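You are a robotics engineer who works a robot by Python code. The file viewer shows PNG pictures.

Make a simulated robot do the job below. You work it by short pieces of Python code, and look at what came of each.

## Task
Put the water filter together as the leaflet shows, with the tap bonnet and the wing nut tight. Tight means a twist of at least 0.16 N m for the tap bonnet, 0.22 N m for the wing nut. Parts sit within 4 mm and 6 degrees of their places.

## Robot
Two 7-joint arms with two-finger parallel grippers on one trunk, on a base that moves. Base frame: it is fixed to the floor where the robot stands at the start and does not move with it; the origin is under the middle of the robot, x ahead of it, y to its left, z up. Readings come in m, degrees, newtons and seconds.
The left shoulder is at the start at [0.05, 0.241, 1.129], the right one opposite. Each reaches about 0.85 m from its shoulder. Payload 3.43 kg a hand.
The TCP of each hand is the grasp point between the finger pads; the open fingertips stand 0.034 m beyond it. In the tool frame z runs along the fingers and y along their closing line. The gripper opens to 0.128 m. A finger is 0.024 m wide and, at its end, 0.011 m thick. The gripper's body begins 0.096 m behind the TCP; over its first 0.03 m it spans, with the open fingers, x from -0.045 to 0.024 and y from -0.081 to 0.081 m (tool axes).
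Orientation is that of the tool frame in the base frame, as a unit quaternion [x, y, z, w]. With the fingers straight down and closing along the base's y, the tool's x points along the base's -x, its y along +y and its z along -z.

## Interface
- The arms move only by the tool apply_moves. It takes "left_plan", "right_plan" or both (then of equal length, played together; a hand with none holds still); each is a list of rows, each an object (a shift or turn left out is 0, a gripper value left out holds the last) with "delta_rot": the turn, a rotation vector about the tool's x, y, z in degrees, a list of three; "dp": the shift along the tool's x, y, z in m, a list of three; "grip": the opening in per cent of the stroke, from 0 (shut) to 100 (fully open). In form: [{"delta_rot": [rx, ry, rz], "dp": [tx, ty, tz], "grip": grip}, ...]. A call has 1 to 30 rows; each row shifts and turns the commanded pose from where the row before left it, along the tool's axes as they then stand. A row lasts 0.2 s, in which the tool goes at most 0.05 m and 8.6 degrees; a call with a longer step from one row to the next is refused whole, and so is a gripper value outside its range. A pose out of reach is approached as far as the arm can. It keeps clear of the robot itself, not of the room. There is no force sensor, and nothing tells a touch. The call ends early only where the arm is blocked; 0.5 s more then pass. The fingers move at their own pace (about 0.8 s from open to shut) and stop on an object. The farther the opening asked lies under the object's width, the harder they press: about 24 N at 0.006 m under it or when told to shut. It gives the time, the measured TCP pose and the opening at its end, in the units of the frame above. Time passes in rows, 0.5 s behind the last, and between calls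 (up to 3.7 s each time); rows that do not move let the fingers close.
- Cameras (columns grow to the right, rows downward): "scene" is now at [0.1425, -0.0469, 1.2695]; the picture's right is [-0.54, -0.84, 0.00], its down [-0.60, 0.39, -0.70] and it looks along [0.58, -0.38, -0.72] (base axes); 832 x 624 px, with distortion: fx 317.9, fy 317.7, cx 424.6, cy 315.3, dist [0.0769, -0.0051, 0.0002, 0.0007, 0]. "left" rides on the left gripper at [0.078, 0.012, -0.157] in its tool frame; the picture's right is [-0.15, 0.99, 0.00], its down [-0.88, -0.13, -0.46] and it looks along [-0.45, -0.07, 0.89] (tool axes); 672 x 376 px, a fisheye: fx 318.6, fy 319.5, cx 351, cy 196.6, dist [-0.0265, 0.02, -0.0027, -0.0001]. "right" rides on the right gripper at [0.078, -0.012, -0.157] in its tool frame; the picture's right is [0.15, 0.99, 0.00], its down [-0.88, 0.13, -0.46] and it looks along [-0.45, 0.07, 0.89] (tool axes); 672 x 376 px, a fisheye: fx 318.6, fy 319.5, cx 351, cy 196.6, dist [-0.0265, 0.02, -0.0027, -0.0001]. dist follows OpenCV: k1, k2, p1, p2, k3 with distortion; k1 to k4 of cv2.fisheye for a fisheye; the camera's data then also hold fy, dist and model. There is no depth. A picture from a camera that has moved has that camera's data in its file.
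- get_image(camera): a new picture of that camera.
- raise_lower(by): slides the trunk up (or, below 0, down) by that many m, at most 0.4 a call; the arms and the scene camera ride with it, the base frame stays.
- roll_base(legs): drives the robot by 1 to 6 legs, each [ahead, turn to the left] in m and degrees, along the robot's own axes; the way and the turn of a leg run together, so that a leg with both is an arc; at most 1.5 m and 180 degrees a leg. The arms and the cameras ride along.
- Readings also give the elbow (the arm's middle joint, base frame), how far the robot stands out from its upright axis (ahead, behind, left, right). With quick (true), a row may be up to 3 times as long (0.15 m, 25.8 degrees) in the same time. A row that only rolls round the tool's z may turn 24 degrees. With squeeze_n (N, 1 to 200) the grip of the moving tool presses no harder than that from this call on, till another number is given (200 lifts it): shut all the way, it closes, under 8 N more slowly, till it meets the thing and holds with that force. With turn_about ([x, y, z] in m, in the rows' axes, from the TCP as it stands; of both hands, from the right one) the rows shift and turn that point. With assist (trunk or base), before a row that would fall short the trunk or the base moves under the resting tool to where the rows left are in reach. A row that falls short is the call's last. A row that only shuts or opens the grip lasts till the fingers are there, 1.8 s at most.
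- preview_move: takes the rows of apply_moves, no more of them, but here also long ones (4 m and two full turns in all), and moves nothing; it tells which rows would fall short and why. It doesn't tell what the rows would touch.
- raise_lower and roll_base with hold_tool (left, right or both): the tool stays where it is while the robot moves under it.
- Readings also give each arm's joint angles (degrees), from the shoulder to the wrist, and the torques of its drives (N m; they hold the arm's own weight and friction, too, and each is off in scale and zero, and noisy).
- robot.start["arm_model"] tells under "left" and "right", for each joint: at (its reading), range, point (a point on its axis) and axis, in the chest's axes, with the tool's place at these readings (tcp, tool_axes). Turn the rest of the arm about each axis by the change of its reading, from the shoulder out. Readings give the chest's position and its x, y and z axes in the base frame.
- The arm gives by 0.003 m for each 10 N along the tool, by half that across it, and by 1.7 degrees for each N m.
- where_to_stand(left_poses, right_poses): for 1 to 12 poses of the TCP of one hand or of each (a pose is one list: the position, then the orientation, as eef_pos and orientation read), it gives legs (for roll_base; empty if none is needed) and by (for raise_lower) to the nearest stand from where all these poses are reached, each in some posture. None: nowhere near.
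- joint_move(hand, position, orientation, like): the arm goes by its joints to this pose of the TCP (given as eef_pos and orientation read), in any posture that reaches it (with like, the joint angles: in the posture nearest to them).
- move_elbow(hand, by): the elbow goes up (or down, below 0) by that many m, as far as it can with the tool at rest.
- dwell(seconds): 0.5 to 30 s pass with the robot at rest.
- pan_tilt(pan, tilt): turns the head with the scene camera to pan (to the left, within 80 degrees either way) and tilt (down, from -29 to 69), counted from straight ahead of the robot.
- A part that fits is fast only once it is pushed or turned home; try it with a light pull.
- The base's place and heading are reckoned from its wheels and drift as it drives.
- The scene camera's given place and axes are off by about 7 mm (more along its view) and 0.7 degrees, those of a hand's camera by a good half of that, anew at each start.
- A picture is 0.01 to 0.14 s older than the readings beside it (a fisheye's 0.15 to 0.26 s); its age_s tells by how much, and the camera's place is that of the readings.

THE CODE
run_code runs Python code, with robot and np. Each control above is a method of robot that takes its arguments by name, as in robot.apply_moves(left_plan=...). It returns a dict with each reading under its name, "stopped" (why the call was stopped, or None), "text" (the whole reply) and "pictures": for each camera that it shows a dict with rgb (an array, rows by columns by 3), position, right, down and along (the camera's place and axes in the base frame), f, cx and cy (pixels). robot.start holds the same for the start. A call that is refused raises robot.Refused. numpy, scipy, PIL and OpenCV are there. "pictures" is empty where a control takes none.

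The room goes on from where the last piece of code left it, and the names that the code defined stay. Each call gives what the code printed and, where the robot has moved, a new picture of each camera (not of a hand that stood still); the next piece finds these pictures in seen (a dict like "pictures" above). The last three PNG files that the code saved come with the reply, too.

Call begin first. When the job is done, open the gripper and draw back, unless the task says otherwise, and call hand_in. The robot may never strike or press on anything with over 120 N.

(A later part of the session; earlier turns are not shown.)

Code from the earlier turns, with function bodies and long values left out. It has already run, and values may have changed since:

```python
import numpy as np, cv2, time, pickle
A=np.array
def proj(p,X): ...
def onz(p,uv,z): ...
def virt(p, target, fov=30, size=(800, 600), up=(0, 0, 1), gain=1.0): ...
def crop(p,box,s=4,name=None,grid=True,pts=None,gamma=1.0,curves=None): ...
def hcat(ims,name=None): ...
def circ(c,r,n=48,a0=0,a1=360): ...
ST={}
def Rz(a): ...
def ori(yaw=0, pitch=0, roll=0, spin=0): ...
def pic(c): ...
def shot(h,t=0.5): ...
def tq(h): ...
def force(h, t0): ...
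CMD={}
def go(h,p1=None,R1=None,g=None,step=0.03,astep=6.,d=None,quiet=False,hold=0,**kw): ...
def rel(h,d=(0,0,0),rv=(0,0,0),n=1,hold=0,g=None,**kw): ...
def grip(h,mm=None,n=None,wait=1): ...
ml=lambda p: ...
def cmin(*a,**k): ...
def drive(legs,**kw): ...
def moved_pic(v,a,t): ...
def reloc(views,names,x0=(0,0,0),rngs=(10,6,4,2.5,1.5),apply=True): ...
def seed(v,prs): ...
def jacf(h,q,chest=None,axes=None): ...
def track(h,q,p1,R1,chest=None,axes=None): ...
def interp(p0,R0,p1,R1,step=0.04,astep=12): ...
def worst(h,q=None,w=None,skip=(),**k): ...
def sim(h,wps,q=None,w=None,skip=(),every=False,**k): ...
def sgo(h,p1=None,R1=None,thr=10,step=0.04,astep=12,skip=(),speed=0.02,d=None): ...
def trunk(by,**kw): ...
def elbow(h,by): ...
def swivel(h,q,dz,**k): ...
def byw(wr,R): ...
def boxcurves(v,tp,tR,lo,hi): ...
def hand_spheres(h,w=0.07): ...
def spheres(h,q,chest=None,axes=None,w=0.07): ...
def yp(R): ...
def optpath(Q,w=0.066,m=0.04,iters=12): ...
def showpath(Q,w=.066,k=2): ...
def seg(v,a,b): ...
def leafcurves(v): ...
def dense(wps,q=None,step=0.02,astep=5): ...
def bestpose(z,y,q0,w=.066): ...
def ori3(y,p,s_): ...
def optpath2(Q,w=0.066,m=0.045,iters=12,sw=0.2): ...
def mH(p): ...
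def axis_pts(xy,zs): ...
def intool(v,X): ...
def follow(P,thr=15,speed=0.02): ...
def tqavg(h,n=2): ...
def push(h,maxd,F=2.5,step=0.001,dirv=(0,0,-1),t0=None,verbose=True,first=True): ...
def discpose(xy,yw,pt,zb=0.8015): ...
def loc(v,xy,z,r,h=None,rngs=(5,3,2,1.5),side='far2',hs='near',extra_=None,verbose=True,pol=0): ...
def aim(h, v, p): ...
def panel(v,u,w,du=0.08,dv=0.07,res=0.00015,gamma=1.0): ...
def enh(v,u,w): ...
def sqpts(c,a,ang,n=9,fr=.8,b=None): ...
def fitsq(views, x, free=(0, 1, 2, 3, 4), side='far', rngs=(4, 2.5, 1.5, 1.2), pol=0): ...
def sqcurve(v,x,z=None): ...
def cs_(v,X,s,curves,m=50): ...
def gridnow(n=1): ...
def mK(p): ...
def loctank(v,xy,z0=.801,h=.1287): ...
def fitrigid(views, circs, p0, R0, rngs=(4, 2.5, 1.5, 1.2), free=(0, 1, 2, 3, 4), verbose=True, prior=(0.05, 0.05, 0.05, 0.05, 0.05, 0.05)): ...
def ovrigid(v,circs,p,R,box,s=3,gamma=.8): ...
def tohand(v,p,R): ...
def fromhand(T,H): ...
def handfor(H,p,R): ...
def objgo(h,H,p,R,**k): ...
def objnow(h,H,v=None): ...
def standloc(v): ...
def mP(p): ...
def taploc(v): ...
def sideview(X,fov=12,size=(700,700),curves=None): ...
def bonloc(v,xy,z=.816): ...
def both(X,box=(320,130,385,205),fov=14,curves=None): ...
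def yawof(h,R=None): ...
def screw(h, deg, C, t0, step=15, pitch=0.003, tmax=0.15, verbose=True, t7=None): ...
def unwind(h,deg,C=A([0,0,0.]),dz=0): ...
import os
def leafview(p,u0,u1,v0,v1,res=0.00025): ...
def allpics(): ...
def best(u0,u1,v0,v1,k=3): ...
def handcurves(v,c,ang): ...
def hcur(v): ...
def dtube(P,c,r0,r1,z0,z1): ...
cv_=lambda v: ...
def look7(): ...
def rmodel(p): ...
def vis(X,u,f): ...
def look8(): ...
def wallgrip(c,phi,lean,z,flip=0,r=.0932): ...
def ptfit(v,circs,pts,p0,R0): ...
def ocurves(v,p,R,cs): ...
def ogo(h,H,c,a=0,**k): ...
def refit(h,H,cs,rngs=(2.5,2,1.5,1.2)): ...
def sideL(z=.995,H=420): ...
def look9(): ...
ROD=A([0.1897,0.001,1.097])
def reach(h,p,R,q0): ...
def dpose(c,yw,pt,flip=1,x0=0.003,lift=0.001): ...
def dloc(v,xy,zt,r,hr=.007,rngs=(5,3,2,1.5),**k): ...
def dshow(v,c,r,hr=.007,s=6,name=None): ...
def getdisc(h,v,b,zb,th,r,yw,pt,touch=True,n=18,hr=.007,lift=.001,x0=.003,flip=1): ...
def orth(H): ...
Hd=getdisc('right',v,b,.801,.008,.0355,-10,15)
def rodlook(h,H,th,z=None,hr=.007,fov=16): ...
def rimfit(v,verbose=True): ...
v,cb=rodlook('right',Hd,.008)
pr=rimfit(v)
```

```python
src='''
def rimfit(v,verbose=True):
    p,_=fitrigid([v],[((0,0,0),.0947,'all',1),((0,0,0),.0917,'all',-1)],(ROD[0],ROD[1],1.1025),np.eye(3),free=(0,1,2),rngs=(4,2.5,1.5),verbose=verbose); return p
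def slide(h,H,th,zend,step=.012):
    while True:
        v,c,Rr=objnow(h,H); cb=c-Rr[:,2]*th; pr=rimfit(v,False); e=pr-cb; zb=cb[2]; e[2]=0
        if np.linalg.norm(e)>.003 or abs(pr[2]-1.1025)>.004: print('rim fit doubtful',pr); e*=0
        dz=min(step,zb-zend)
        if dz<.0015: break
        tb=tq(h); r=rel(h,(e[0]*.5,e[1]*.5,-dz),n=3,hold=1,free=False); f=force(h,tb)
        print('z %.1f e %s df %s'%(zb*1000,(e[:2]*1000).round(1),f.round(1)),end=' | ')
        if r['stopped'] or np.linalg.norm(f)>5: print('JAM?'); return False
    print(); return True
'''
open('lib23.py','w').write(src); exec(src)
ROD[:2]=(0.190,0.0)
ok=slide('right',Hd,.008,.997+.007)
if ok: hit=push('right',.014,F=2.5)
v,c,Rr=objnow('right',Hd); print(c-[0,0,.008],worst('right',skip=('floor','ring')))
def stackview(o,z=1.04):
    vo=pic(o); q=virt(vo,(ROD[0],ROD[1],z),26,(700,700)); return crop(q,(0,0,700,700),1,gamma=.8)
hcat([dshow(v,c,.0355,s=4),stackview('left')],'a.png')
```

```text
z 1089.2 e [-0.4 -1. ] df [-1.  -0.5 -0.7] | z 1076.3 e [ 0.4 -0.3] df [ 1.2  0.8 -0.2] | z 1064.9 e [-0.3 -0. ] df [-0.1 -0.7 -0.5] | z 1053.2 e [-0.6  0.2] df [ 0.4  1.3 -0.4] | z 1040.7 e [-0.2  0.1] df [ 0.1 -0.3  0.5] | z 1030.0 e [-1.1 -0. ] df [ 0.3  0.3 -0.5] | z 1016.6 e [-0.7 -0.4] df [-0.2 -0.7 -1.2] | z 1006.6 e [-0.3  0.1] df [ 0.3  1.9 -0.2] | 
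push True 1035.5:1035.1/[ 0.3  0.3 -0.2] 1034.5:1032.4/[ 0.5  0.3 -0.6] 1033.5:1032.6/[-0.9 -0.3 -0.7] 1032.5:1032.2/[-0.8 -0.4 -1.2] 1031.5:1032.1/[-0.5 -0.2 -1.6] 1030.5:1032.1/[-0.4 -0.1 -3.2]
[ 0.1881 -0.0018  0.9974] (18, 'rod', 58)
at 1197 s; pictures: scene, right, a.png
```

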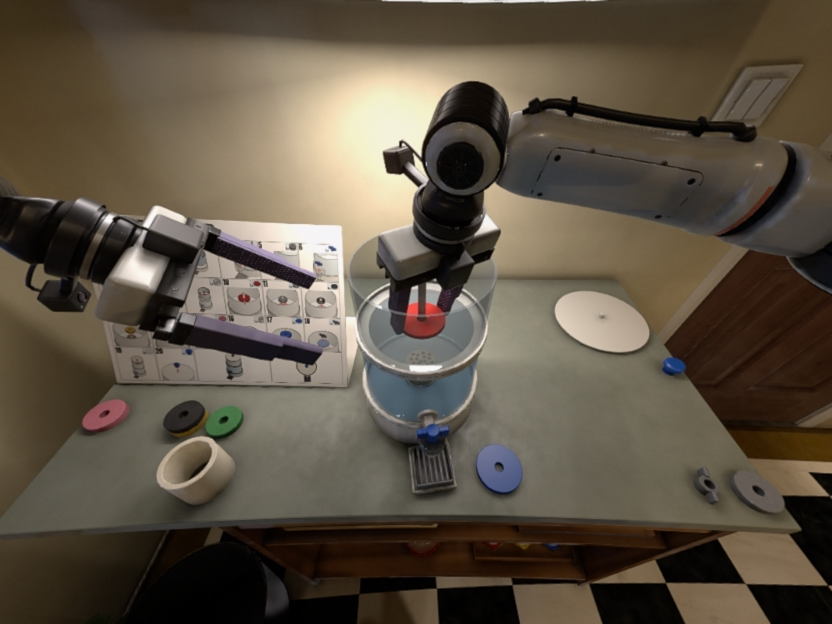

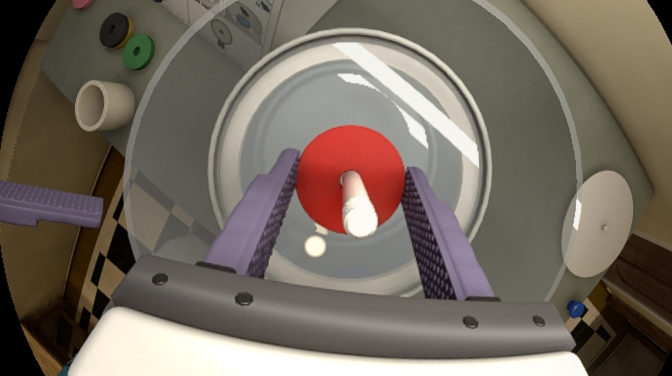

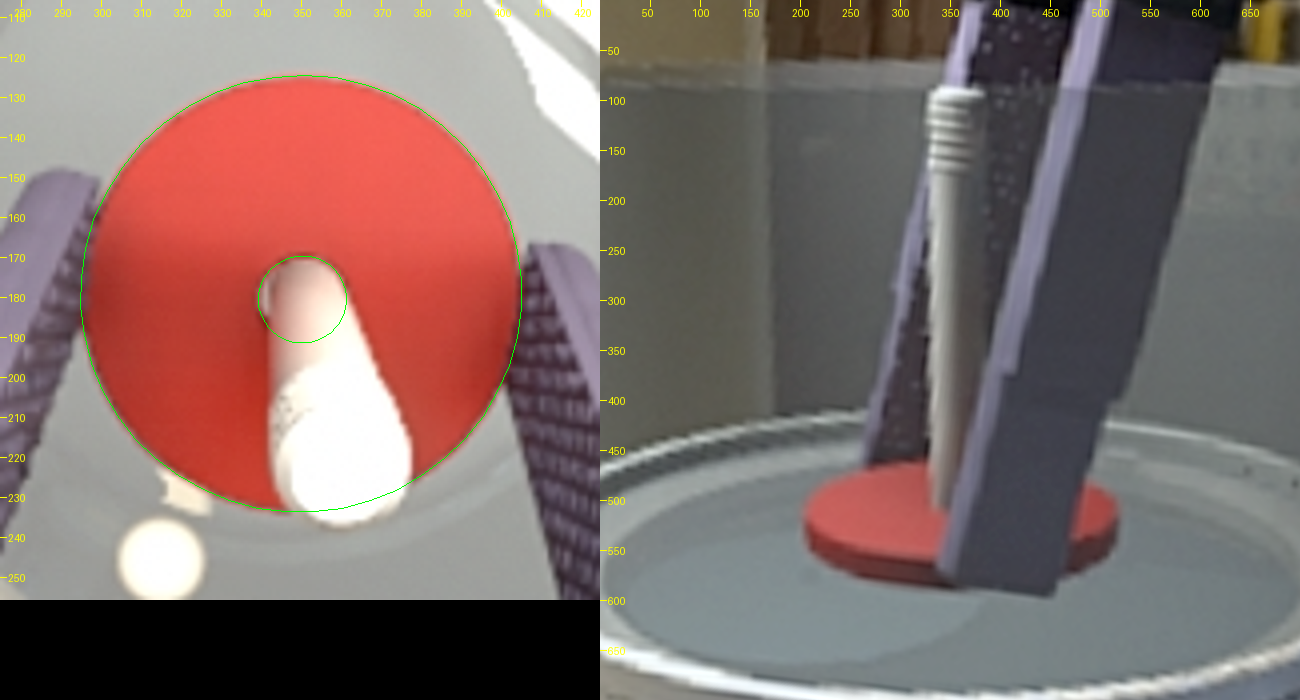

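```python
src='''
def letgo(h,w,zout=1.16):
    rel(h,(0,0,.0012),free=False); grip(h,w)
    go(h,d=(0,0,.012),step=.004,quiet=True); p=CMD[h][0]; sgo(h,(p[0],p[1],zout),speed=.015,thr=5,skip=('floor','ring'))
'''
open('lib24.py','w').write(src); exec(src)
letgo('right',82)
im=stackview('left')
GRY=A([0.0311,-0.4973]); p,R=dpose((GRY[0],GRY[1],.801),-10,15)
W=[((.15,-.22,1.16),ori(20,15,0,180)),((.10,-.40,1.0),ori(0,15,0,180)),(p+[0,0,.05],R)]
sim('right',W)
for a,b in W: sgo('right',a,b,speed=.03)
grip('right',65)
v=shot('right'); b=dloc(v,GRY,.813,.0263)
hcat([dshow(v,(b[0],b[1],.813),.0263),im],'a.png')
```

```text
right width 0.0828
right at [ 0.182  -0.0036  1.158 ] min (24, 'rod', 58) end (42, 'tank', 58) q [ 105   16  -75   89   94  -98 -135] el [ 0.05 -0.31  1.28]
sim [ 0.15 -0.22  1.16] min (22, 'tank', 53) end (82, 'tank', 53) err 0 [ 103.   52.  -70.  110.   99. -104. -140.] el [-0.04 -0.47  1.25]
sim [ 0.1 -0.4  1. ] min (91, 'tank', 53) end (194, 'shelf', 47) err 0 [  85.   90.  -79.  124.   85.  -82. -146.] el [-0.22 -0.55  1.2 ]
sim [ 0.026 -0.496  0.887] min (208, 'shelf', 47) end (325, 'shelf', 47) err 0 [  74.  107.  -95.  121.   75.  -57. -151.] el [-0.31 -0.54  1.22]
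right at [ 0.1511 -0.2212  1.1613] min (22, 'tank', 58) end (82, 'tank', 53) q [ 103   52  -70  110   99 -104 -140] el [-0.04 -0.47  1.26]
right at [ 0.1004 -0.4001  0.9996] min (102, 'tank', 53) end (193, 'shelf', 47) q [  81   90  -77  124   84  -82 -146] el [-0.22 -0.55  1.2 ]
right at [ 0.027  -0.4966  0.8876] min (219, 'shelf', 47) end (323, 'shelf', 47) q [  70  106  -92  121   76  -56 -151] el [-0.3  -0.54  1.22]
right width 0.0648
loc [  28.6 -495.7] shift [-2.5  1.6] n 33 res 0.35
at 1218 s; pictures: scene, right, a.png
```

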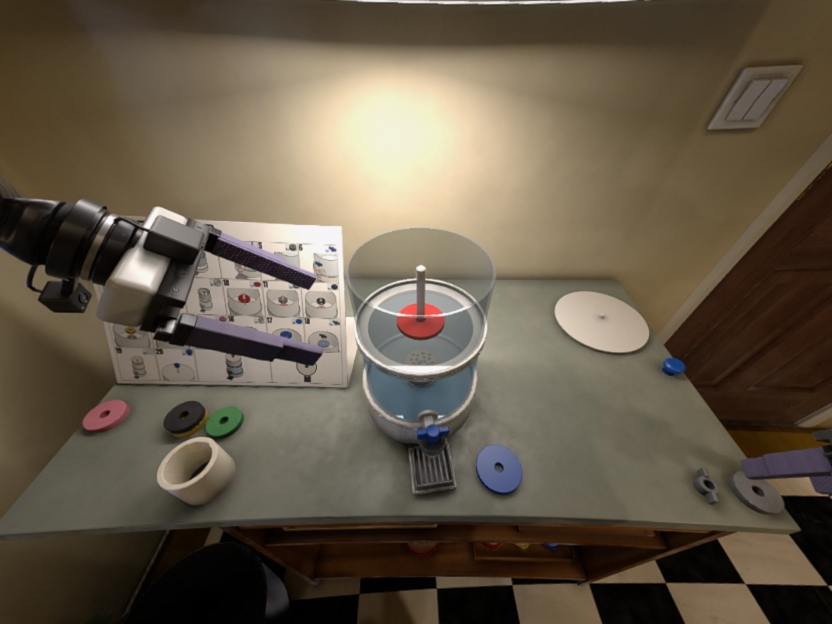

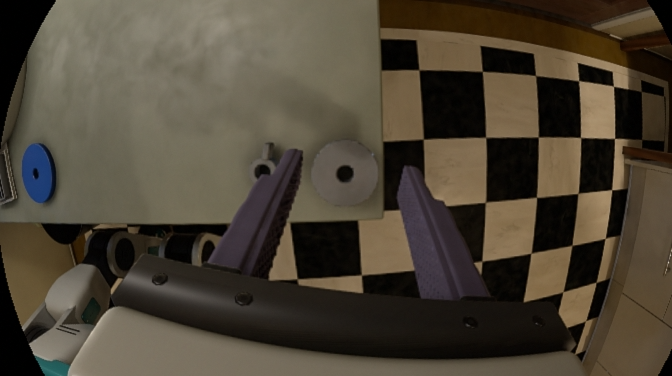

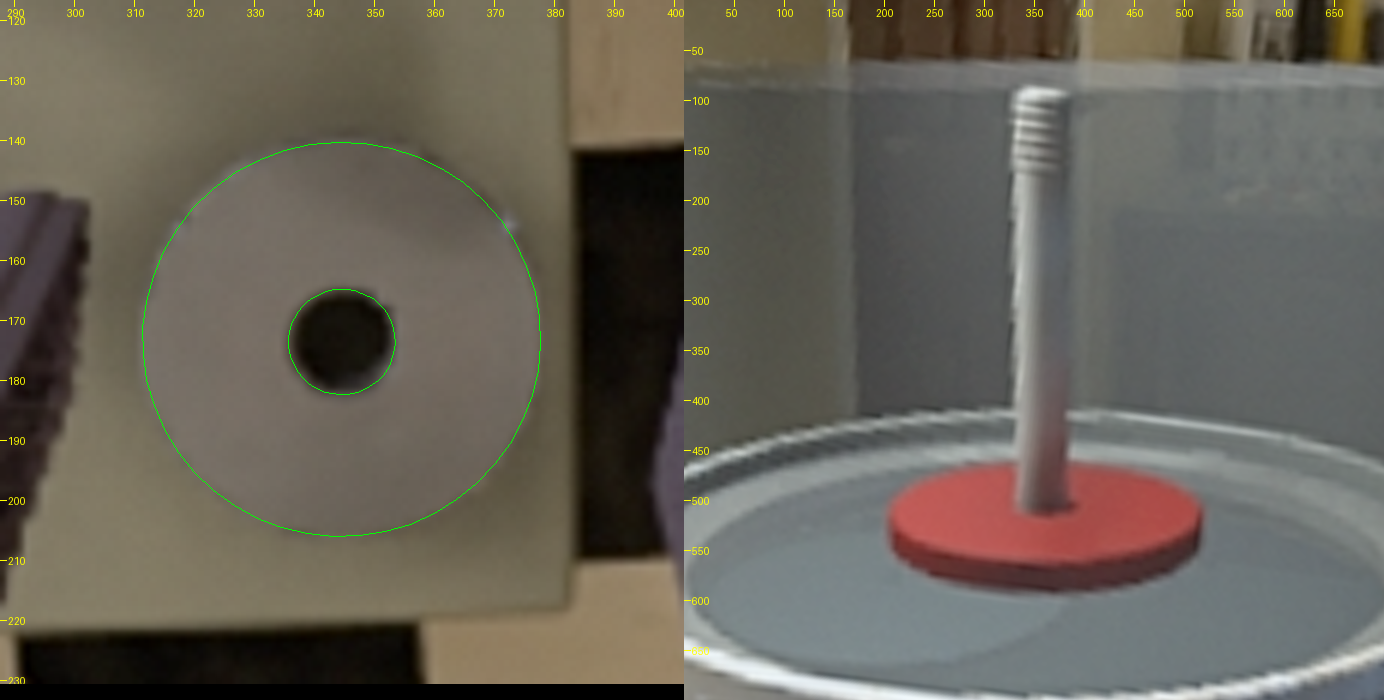

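```python
src='''
def rodlook(h,H,th,hr=.007,fov=16):
    v,c,Rr=objnow(h,H); o='left' if h=='right' else 'right'
    vo=pic(o); q=virt(vo,ROD+[0,0,.005],fov,(600,600))
    cb=c-Rr[:,2]*th; pr=rimfit(v,False)
    im=crop(v,np.r_[proj(v,c)-25,proj(v,c)+25],12,curves=[proj(v,circ(c,hr)),proj(v,circ((cb[0],cb[1],pr[2]-.003),.0058))],gamma=.8)
    hcat([im,crop(q,(0,0,600,600),1,gamma=.8)],'a.png'); print('rim - underside',((pr-cb)*1000).round(1)); return v,cb,pr
def centre(h,H,th,gap=.004):
    for i in range(4):
        v,c,Rr=objnow(h,H); cb=c-Rr[:,2]*th; pr=rimfit(v,False); e=pr-[0,0,.003-gap]-cb; print('e',(e*1000).round(1),end=' ')
        if np.abs(e[:2]).max()>.006: raise RuntimeError('rim fit doubtful')
        if np.linalg.norm(e[:2])<.0005 and abs(e[2])<.0015: break
        k=1 if np.linalg.norm(e[:2])>.002 else .55
        rel(h,(e[0]*k,e[1]*k,e[2] if abs(e[2])>.001 else 0),n=3,hold=1,free=False)
    return rodlook(h,H,th)
'''
open('lib25.py','w').write(src); exec(src)
Hd=getdisc('right',v,b,.801,.012,.0263,-10,15,touch=False,lift=.0018)
os.rename('a.png','b.png')
W=[handfor(Hd,c,Rz(a)) for c,a in[((.10,-.40,1.0),10),((.17,-.22,1.14),30),((ROD[0],ROD[1],1.14),40),((ROD[0],ROD[1],1.124),40)]]
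for a,b in W: sgo('right',a,b,speed=.025,thr=5)
v,cb,pr=centre('right',Hd,.012)
```

```text
right at [ 0.0218 -0.4943  0.8491] err [-1.7 -0.9  0.2] [-0.2  0.1  0. ] w 0.0648 q [  70  104 -100  119   70  -49 -147]
loc [  28.2 -495.3] shift [-0.4  0.4] n 33 res 0.30
right at [ 0.0228 -0.4946  0.8379] err [-2.1 -0.8  0.1] [-0.2  0.1  0. ] w 0.0648 q [  69  102 -101  118   68  -48 -146]
right width 0.0524
loc [  29.1 -496.6] shift [ 0.9 -1.3] n 25 res 0.22
in tool [-0.  -0.6 23.1]
right at [ 0.0258 -0.4927  0.8613] err [ 0.9  1.1 -1.5] [-0.2  0.1  0. ] w 0.0524 q [  70  104  -98  120   71  -52 -148]
right at [ 0.0944 -0.4021  1.0203] min (185, 'shelf', 47) end (185, 'shelf', 47) q [  81   90  -72  124   87  -85 -146] el [-0.22 -0.55  1.21]
right at [ 0.1636 -0.2228  1.1626] min (84, 'shelf', 47) end (84, 'shelf', 47) q [ 101   51  -69  108   96 -104 -142] el [-0.04 -0.47  1.26]
right at [ 0.1851 -0.0028  1.1616] min (24, 'tank', 53) end (36, 'rod', 53) q [ 104   15  -75   88   93  -99 -136] el [ 0.05 -0.3   1.29]
right at [ 0.1864 -0.0039  1.1455] min (24, 'rod', 53) end (24, 'rod', 53) q [ 103   16  -76   90   92  -98 -135] el [ 0.06 -0.31  1.28]
e [-3.4  1.7 -8. ] e [ 0.6  0.3 -0.4] e [ 1.4  0.5 -1.5] e [ 0.5 -0.7 -0.2] rim - underside [-0.7 -0.6 -1.2]
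at 1246 s; pictures: scene, right, b.png, a.png
```

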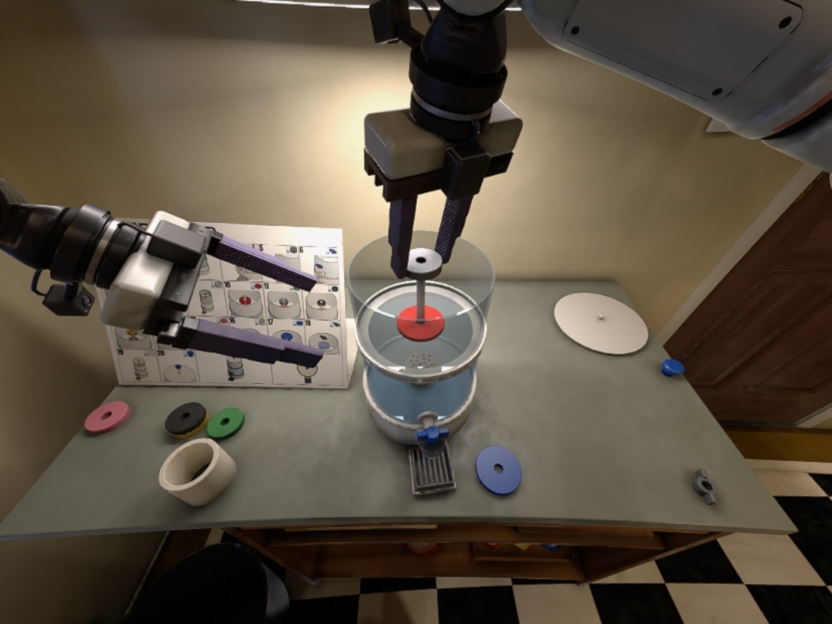

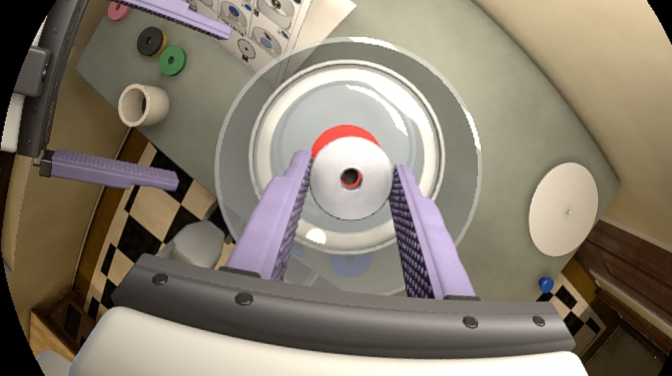

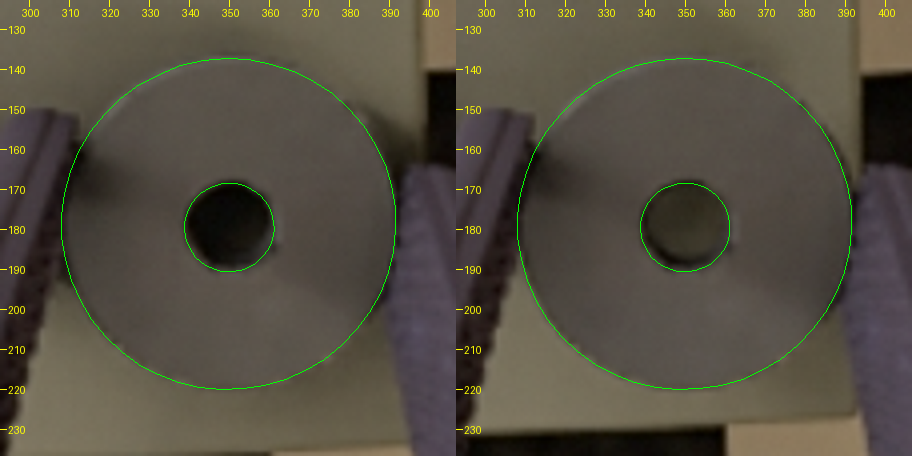

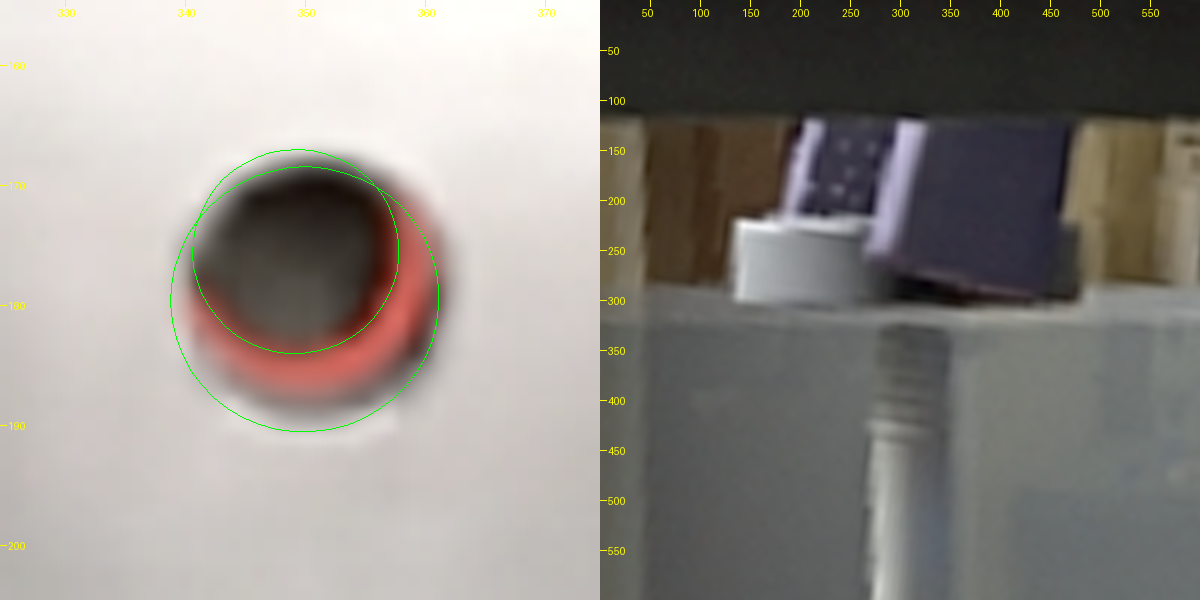

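```python
src='''
def stackview(o,z=1.04):
    vo=pic(o); q=virt(vo,(ROD[0],ROD[1],z),26,(700,700)); return crop(q,(0,0,700,700),1,gamma=.8)
def thread(h,H,th,r,zseat,d=(0,0)):
    rel(h,(d[0],d[1],0),free=False)
    if push(h,.012,F=1.8): print('HIT at the tip'); rodlook(h,H,th); return False
    if not slide(h,H,th,zseat+.006): return False
    hit=push(h,.014,F=2.5)
    v,c,Rr=objnow(h,H); print('underside',c-[0,0,th],'seat',zseat,worst(h,skip=('floor','ring')))
    hcat([dshow(v,c,r,s=4),stackview('left' if h=='right' else 'right')],'a.png'); return hit
'''
open('lib26.py','w').write(src); exec(src)
thread('right',Hd,.012,.0263,1.0054,d=(-.0004,.0001))
```

```text
push True 1134.7:1136.2/[ 0.2  0.3 -0.3] 1133.7:1134.4/[ 0.1  0.2 -0.3] 1132.7:1133.6/[-0.  -0.1 -0.1] 1131.7:1132.5/[-0.9 -0.9 -0.9] 1130.7:1132.1/[-0.5 -0.5 -2.5]
HIT at the tip
rim - underside [ 0.6 -0.2  5.8]
at 1250 s; pictures: scene, right, a.png
```

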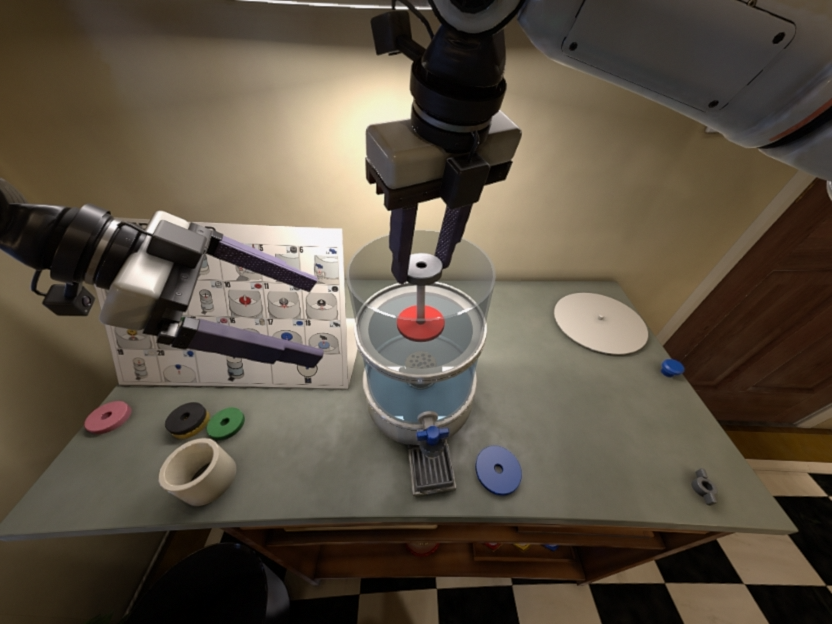

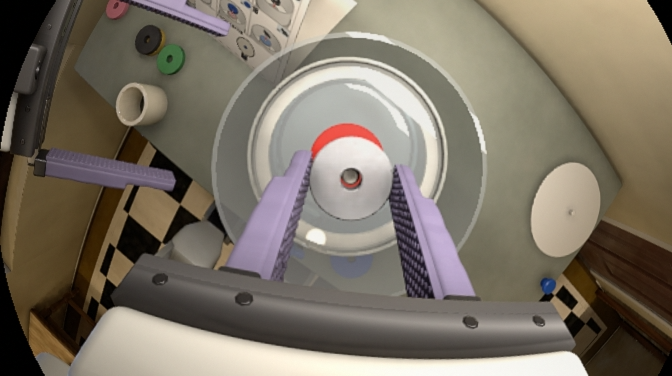

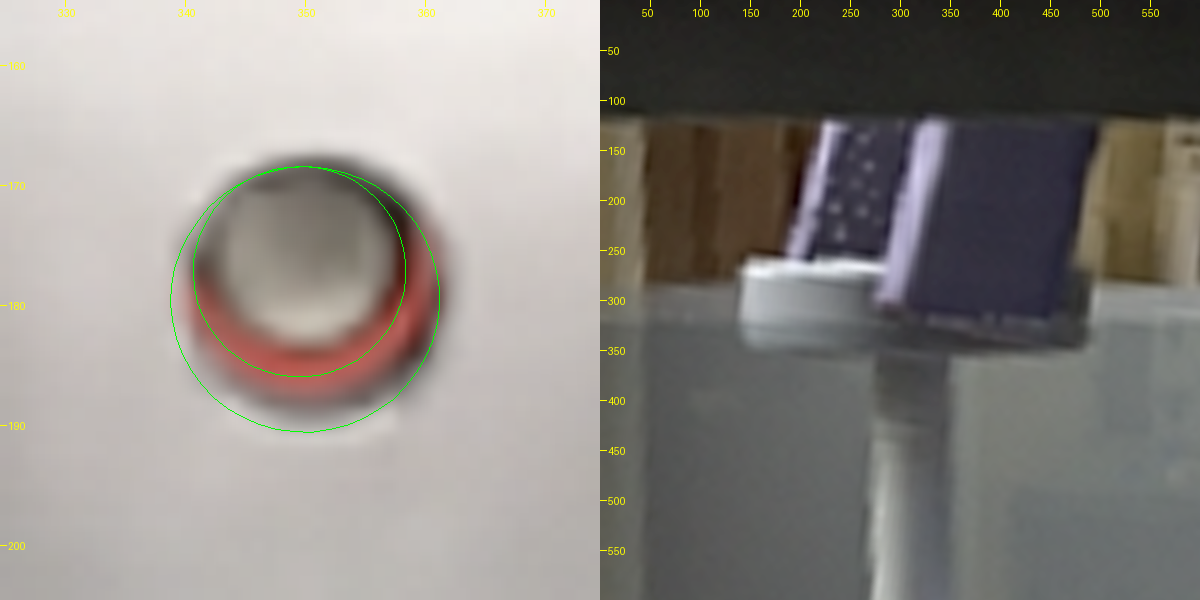

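```python
rel('right',(0,0,.002),hold=1,free=False)
thread('right',Hd,.012,.0263,1.0054,d=(.0007,.0004))
```

```text
push False 1126.7:1127.6/[-0.2 -0.3  0.6] 1125.7:1124.9/[-1.  -0.3 -0.3] 1124.7:1123.9/[-0.3 -0.   0.1] 1123.7:1123.1/[-1.  -0.9  1.9] 1122.7:1123.6/[0.  0.  0.2] 1121.7:1121.3/[0.2 0.1 0.2] 1120.7:1121.3/[-1.4 -0.2 -0.3]
z 1086.4 e [ 0.9 -0.8] df [1.6 0.1 0.5] | z 1074.5 e [ 0.7 -0.2] df [-1.4 -2.2 -0.1] | z 1063.0 e [ 0.7 -0.2] df [ 1.7  2.7 -0.2] | z 1050.6 e [-0.7 -0.4] df [ 0.6 -0.  -0.3] | z 1039.3 e [-0.6 -0.8] df [ 0.4  0.3 -0.6] | z 1026.1 e [-0.8 -0.7] df [ 0.6  0.5 -0.6] | z 1013.4 e [ 0.1 -0.3] df [ 0.4  0.3 -0.6] | 
push True 1043.7:1045.2/[-0.4 -0.7 -0.8] 1042.7:1043.2/[-0.  -0.2 -0.5] 1041.7:1041.1/[-0.4 -1.6 -1.1] 1040.7:1041.8/[-0.9 -3.5 -0.9] 1039.7:1041.7/[-0.8 -3.6 -1.4] 1038.7:1041.7/[-0.2 -1.2 -2. ] 1037.7:1041.7/[-1.4 -0.9 -4.8]
underside [ 0.1874 -0.0017  1.0062] seat 1.0054 (10, 'rod', 58)
at 1275 s; pictures: scene, right, a.png
```

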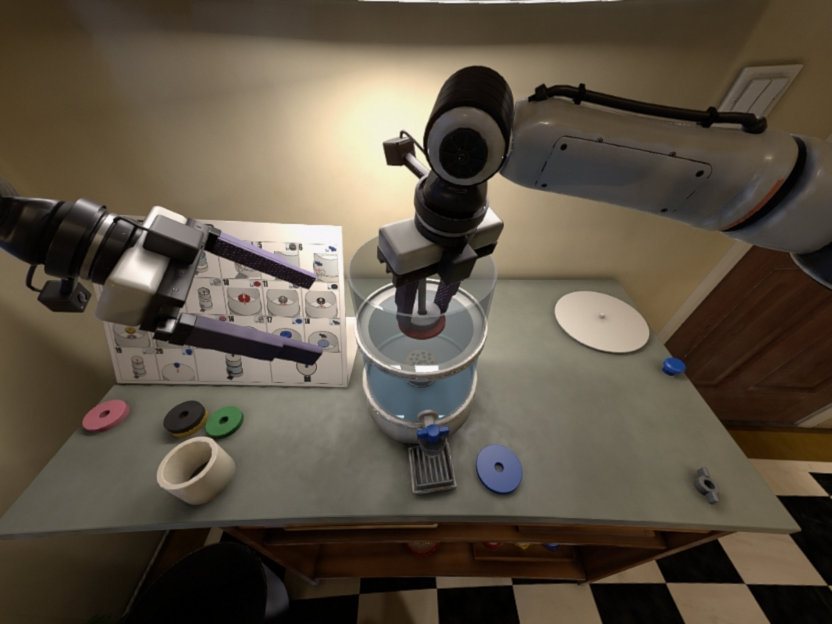

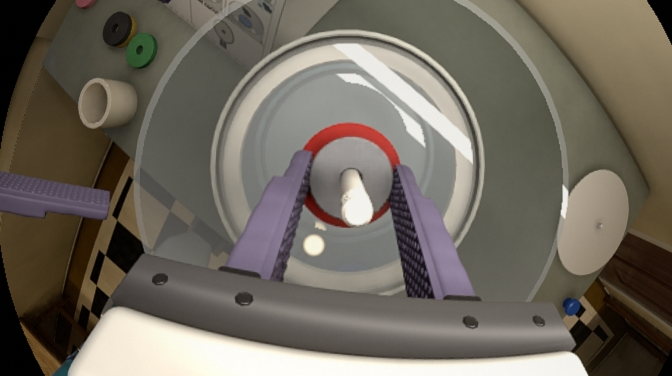

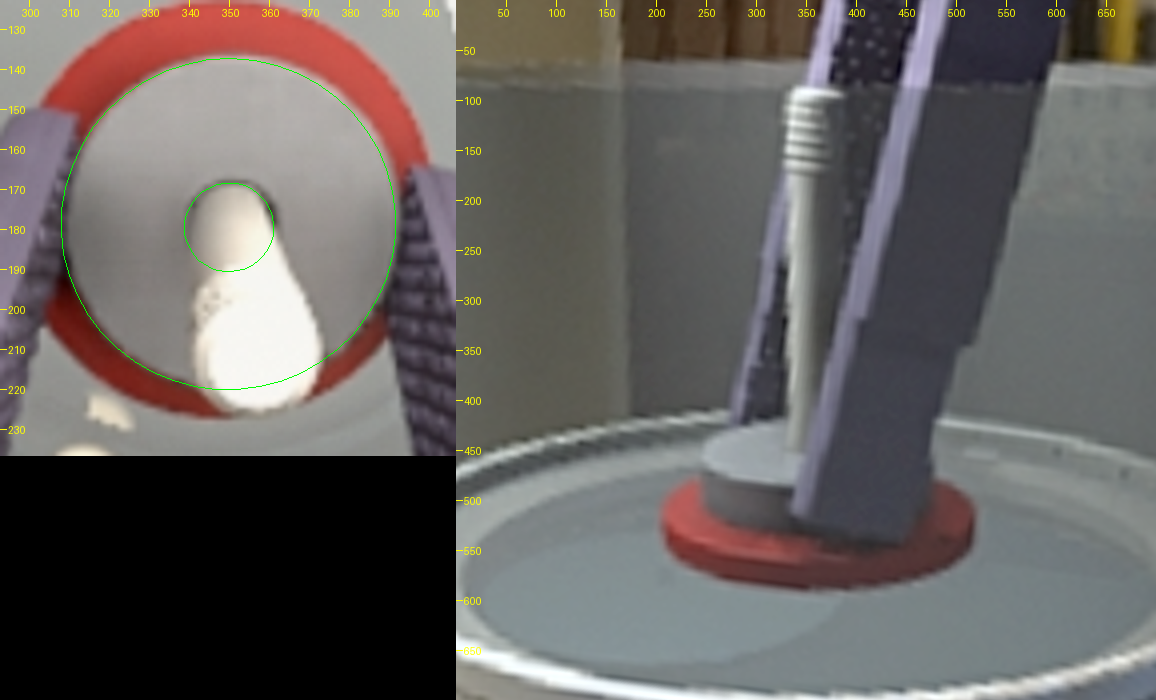

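```python
letgo('right',64)
W=[((.15,-.22,1.16),ori(20,15,0,180)),((.14,-.24,1.12),ori(130,0)),((.14,-.22,1.10),ori(74,20)),((0.14,-0.165,1.072),ori(74,50))]
sim('right',W)
for a,b in W: sgo('right',a,b,speed=.03)
grip('right',128)
BLK=A([0.129,0.400]); p,R=dpose((BLK[0],BLK[1],.813),25,15)
WL=[((.12,.24,1.05),ori(-74,20)),((.10,.30,1.02),ori(-120,0)),((.10,.36,.98),ori(-155,0)),(p+[0,0,.05],R)]
sim('left',WL); print(cmin('left',reach('left',p,R,sim('left',WL))[0],w=.066))
stackview('right').save('a.png')
```

```text
right width 0.0641
right at [ 0.1836 -0.0039  1.161 ] min (15, 'rod', 58) end (38, 'rod', 58) q [ 105   16  -75   89   94  -99 -135] el [ 0.05 -0.31  1.29]
sim [ 0.15 -0.22  1.16] min (23, 'tank', 53) end (89, 'tank', 53) err 0 [ 103.   52.  -70.  110.   99. -104. -140.] el [-0.04 -0.47  1.25]
sim [ 0.14 -0.24  1.12] min (74, 'shelf', 47) end (83, 'shelf', 47) err 0 [ 103.   50.  -79.  103.  104. -109.  -74.] el [-0.03 -0.46  1.26]
sim [ 0.14 -0.22  1.1 ] min (89, 'shelf', 47) end (112, 'tank', 58) err 0 [ 97.  62. -76. 110. 108. -89. -23.] el [-0.08 -0.5   1.23]
sim [ 0.14  -0.165  1.072] min (52, 'tank', 53) end (52, 'tank', 53) err 0 [ 80.  74. -74. 118. 118. -54. -38.] el [-0.14 -0.53  1.19]
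right at [ 0.1511 -0.2201  1.1598] min (23, 'tank', 53) end (88, 'tank', 53) q [ 103   52  -70  110   98 -104 -140] el [-0.04 -0.48  1.26]
right at [ 0.1396 -0.2403  1.1182] min (73, 'shelf', 47) end (84, 'shelf', 47) q [ 107   50  -84  103  106 -106  -75] el [-0.04 -0.46  1.26]
right at [ 0.1376 -0.2201  1.1004] min (96, 'shelf', 47) end (113, 'tank', 58) q [103  62 -83 110 110 -87 -23] el [-0.08 -0.51  1.24]
right at [ 0.1403 -0.1648  1.0724] min (51, 'tank', 53) end (51, 'tank', 53) q [ 86  74 -81 118 120 -52 -39] el [-0.14 -0.53  1.2 ]
right width 0.1278
sim [0.12 0.24 1.05] min (71, 'tank', 58) end (108, 'leaf', 58) err 0 [ 89.  69. -76. 117. 104. -84. -25.] el [-0.11  0.52  1.21]
sim [0.1  0.3  1.02] min (108, 'leaf', 58) end (118, 'leaf', 58) err 0 [ 89.  67. -79. 118.  95. -99. -69.] el [-0.1   0.52  1.21]
sim [0.1  0.36 0.98] min (97, 'sleeve', 58) end (97, 'sleeve', 58) err 0 [  84.   75.  -82.  115.   90.  -93. -115.] el [-0.14  0.54  1.2 ]
sim [0.125 0.398 0.899] min (61, 'leaf', 58) end (61, 'leaf', 58) err 0 [  75.   80.  -89.  119.   67.  -73. -112.] el [-0.17  0.54  1.19]
sim [0.12 0.24 1.05] min (71, 'tank', 58) end (108, 'leaf', 58) err 0 [ 89.  69. -76. 117. 104. -84. -25.] el [-0.11  0.52  1.21]
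sim [0.1  0.3  1.02] min (108, 'leaf', 58) end (118, 'leaf', 58) err 0 [ 89.  67. -79. 118.  95. -99. -69.] el [-0.1   0.52  1.21]
sim [0.1  0.36 0.98] min (97, 'sleeve', 58) end (97, 'sleeve', 58) err 0 [  84.   75.  -82.  115.   90.  -93. -115.] el [-0.14  0.54  1.2 ]
sim [0.125 0.398 0.899] min (61, 'leaf', 58) end (61, 'leaf', 58) err 0 [  75.   80.  -89.  119.   67.  -73. -112.] el [-0.17  0.54  1.19]
{'leaf': (49, 58), 'sleeve': (54, 56)}
at 1301 s; pictures: scene, right, a.png
```

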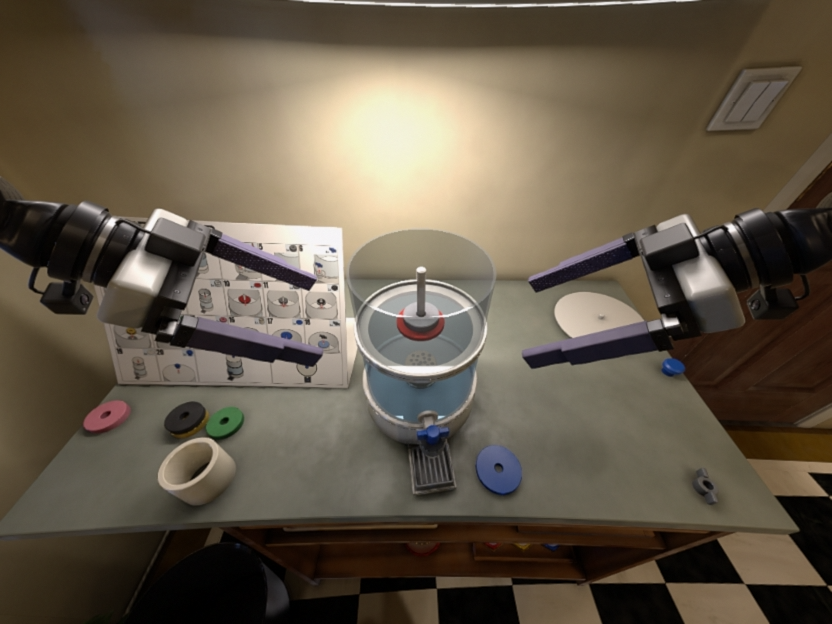

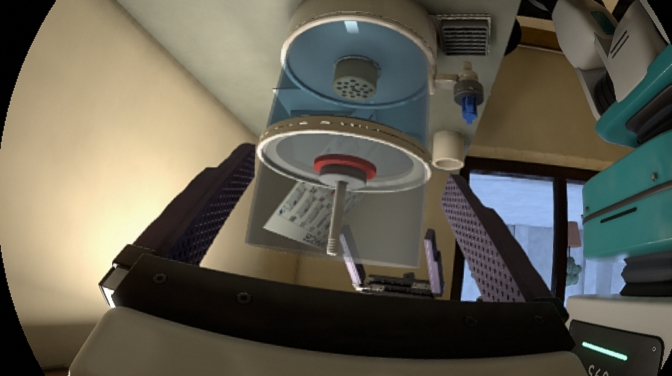

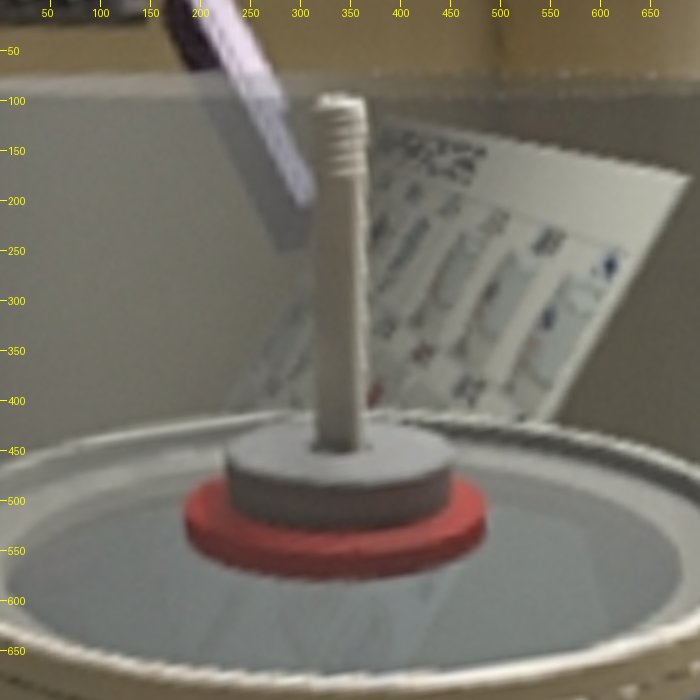

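```python
p,R=dpose((BLK[0],BLK[1],.813),55,15)
WL=[((.12,.24,1.05),ori(-74,20)),((.10,.30,1.02),ori(-110,0)),((.11,.36,.97),ori(-125,0)),(p+[0,0,.05],R)]
print(cmin('left',reach('left',p,R,sim('left',WL))[0],w=.066))
for i,(a,b) in enumerate(WL):
    sgo('left',a,b,speed=.03)
    if i==1: grip('left',66)
v=shot('left'); b=dloc(v,BLK,.825,.0263)
cs_(v,(b[0],b[1],.825),7,[proj(v,circ((b[0],b[1],.825),r)) for r in(.0263,.007)],m=60).save('a.png')
```

```text
sim [0.12 0.24 1.05] min (71, 'tank', 58) end (108, 'leaf', 58) err 0 [ 89.  69. -76. 117. 104. -84. -25.] el [-0.11  0.52  1.21]
sim [0.1  0.3  1.02] min (108, 'leaf', 58) end (114, 'leaf', 58) err 0 [ 90.  67. -80. 118.  95. -99. -59.] el [-0.1   0.52  1.21]
sim [0.11 0.36 0.97] min (79, 'sleeve', 53) end (79, 'sleeve', 53) err 0 [ 84.  74. -83. 113.  89. -92. -86.] el [-0.13  0.53  1.2 ]
sim [0.126 0.396 0.899] min (38, 'leaf', 58) end (38, 'leaf', 58) err 0 [ 77.  74. -90. 116.  66. -83. -79.] el [-0.14  0.53  1.18]
{'leaf': (36, 58), 'sleeve': (53, 51)}
left at [0.1208 0.2412 1.0524] min (86, 'tank', 58) end (109, 'leaf', 58) q [ 88  69 -74 116 104 -85 -25] el [-0.11  0.53  1.2 ]
left at [0.1003 0.3005 1.0182] min (108, 'leaf', 58) end (114, 'leaf', 58) q [  87   66  -77  118   94 -100  -59] el [-0.1   0.52  1.2 ]
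left width 0.0656
left at [0.1092 0.3598 0.9717] min (77, 'sleeve', 53) end (77, 'sleeve', 53) q [ 81  74 -79 113  88 -93 -86] el [-0.14  0.53  1.19]
left at [0.1235 0.396  0.8979] min (61, 'sleeve', 53) end (62, 'leaf', 58) q [ 78  74 -91 117  66 -83 -79] el [-0.14  0.54  1.18]
loc [129.2 399.1] shift [ 0.2 -0.9] n 30 res 0.65
at 1316 s; pictures: scene, left, a.png
```

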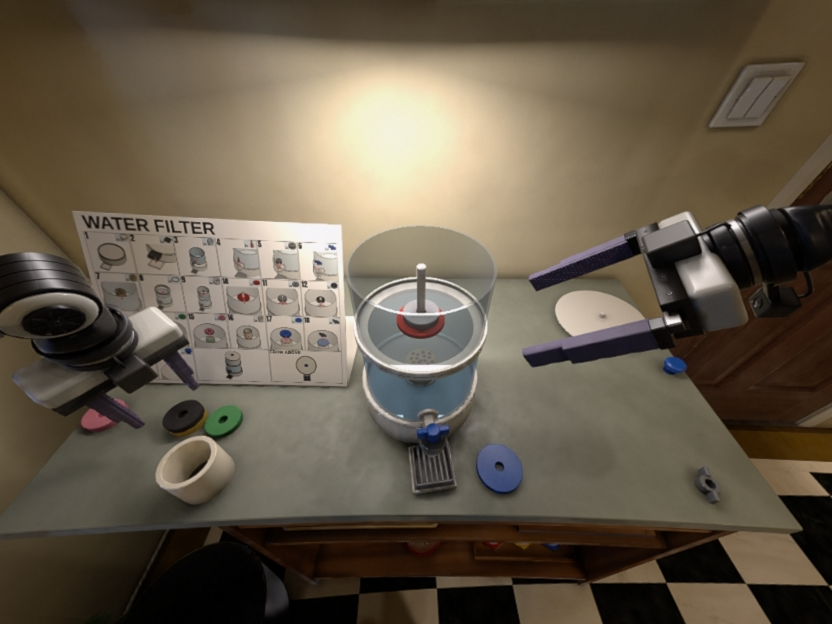

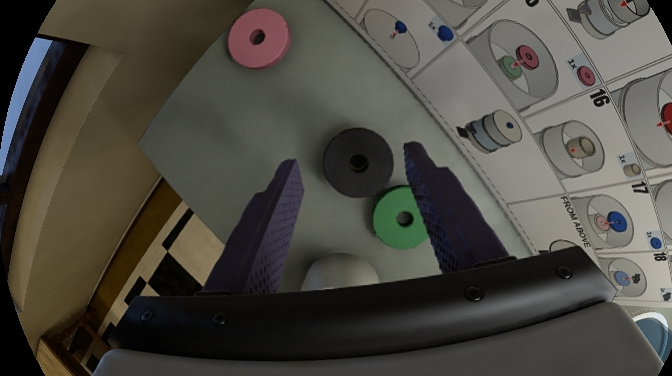

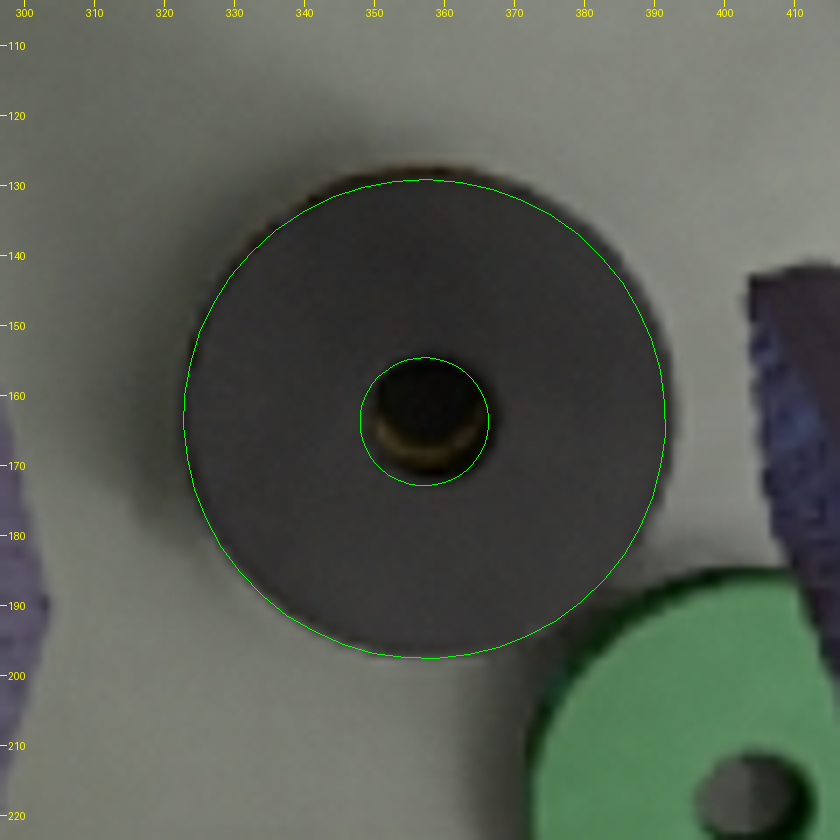

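```python
def dloc(v,xy,zt,r,hr=.007,rngs=(5,3,2,1.5),**k):
    return loc(v,xy,zt,r,hr,rngs=rngs,side='all',hs='all',**k)
b=dloc(v,b,.825,.0267)
Hd=getdisc('left',v,b,.813,.012,.0267,55,15,touch=False,lift=.002)
```

```text
loc [130.  398.9] shift [ 0.8 -0.1] n 77 res 0.43
left at [0.1298 0.3947 0.8616] err [ 0.7 -0.4  0.2] [-0.2 -0.1 -0. ] w 0.0656 q [ 76  71 -95 113  63 -77 -78]
loc [130. 398.] shift [ 0. -1.] n 77 res 0.40
left at [0.1279 0.3955 0.8487] err [ 1.7 -0.2 -0.4] [-0.2 -0.1 -0. ] w 0.0656 q [ 75  71 -96 113  62 -76 -77]
left width 0.0508
loc [131.2 398.7] shift [1.2 0.7] n 58 res 0.59
in tool [-1.9  0.9 24.2]
left at [0.1285 0.3959 0.8741] err [ 2.3  0.3 -0. ] [-0.2  0.  -0. ] w 0.0506 q [ 77  72 -94 115  64 -79 -78]
at 1323 s; pictures: scene, left, a.png
```

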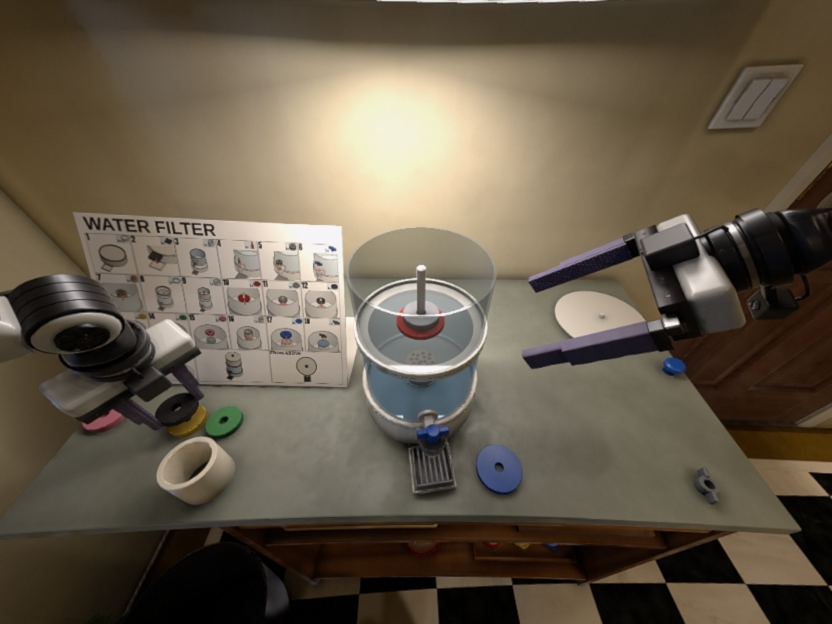

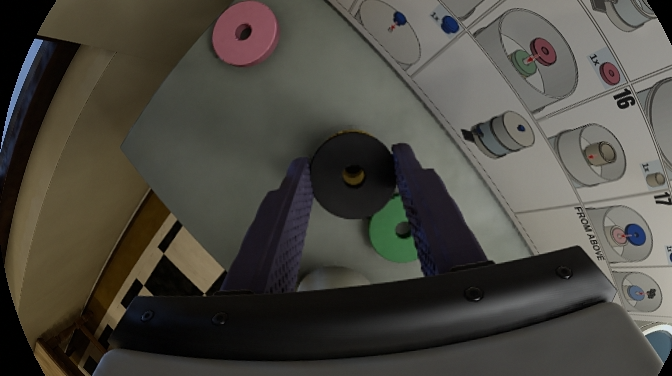

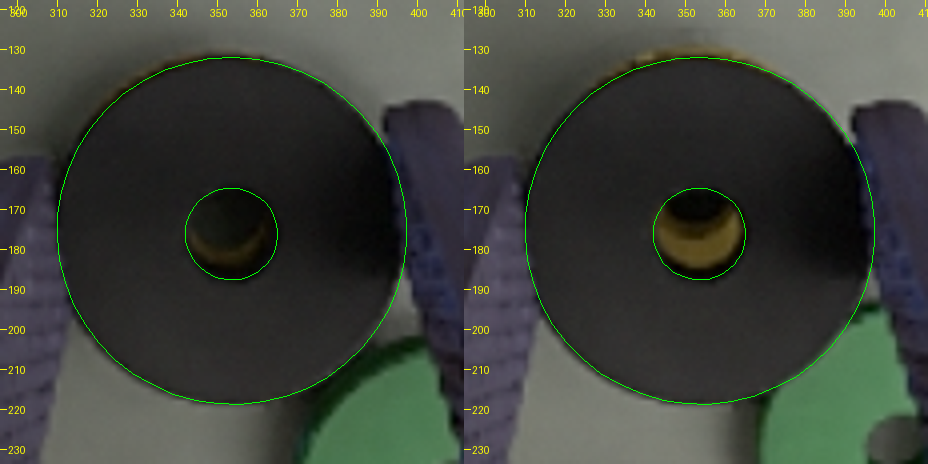

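```python
def tocentre(h,H,th,yw0,ywp=-30):
    a=ywp-yw0
    W=[handfor(H,c,Rz(k*a)) for c,k in[((.11,.36,1.0),.4),((.16,.22,1.128+th),.8),((ROD[0],ROD[1],1.128+th),1),((ROD[0],ROD[1],1.113+th),1)]]
    sim(h,W)
    for p,R in W: sgo(h,p,R,speed=.025,thr=5)
    return centre(h,H,th)
v,cb,pr=tocentre('left',Hd,.012,55)
```

```text
sim [0.106 0.359 1.024] min (62, 'sleeve', 52) end (132, 'sleeve', 58) err 0 [  93.   80.  -83.  127.   83.  -92. -113.] el [-0.17  0.54  1.21]
sim [0.156 0.222 1.164] min (91, 'shelf', 47) end (91, 'shelf', 47) err 0 [ 106.   51.  -74.  109.   99. -103. -133.] el [-0.04  0.47  1.27]
sim [0.187 0.003 1.164] min (27, 'tank', 53) end (37, 'rod', 58) err 0 [ 107.   15.  -77.   87.   95.  -97. -136.] el [0.05 0.31 1.29]
sim [0.187 0.003 1.149] min (25, 'rod', 58) end (25, 'rod', 58) err 0 [ 105.   16.  -78.   89.   94.  -96. -135.] el [0.05 0.31 1.29]
left at [0.105  0.359  1.0232] min (64, 'sleeve', 53) end (132, 'sleeve', 58) q [  91   80  -80  127   82  -93 -112] el [-0.17  0.54  1.21]
left at [0.155  0.2214 1.1651] min (91, 'tank', 58) end (91, 'tank', 58) q [ 106   51  -74  109   99 -104 -132] el [-0.04  0.47  1.27]
left at [0.1854 0.0032 1.1647] min (26, 'tank', 58) end (39, 'rod', 58) q [ 106   15  -76   87   95  -98 -136] el [0.05 0.3  1.29]
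left at [0.1867 0.0017 1.1499] min (25, 'rod', 53) end (25, 'rod', 53) q [ 106   16  -78   89   95  -96 -135] el [0.05 0.31 1.29]
e [-1.7  2.6 -9.4] e [-1.7 -0.8 -0.6] e [-0.3  0.3 -0.7] rim - underside [-0.2  0.3 -1.7]
at 1340 s; pictures: scene, left, a.png
```

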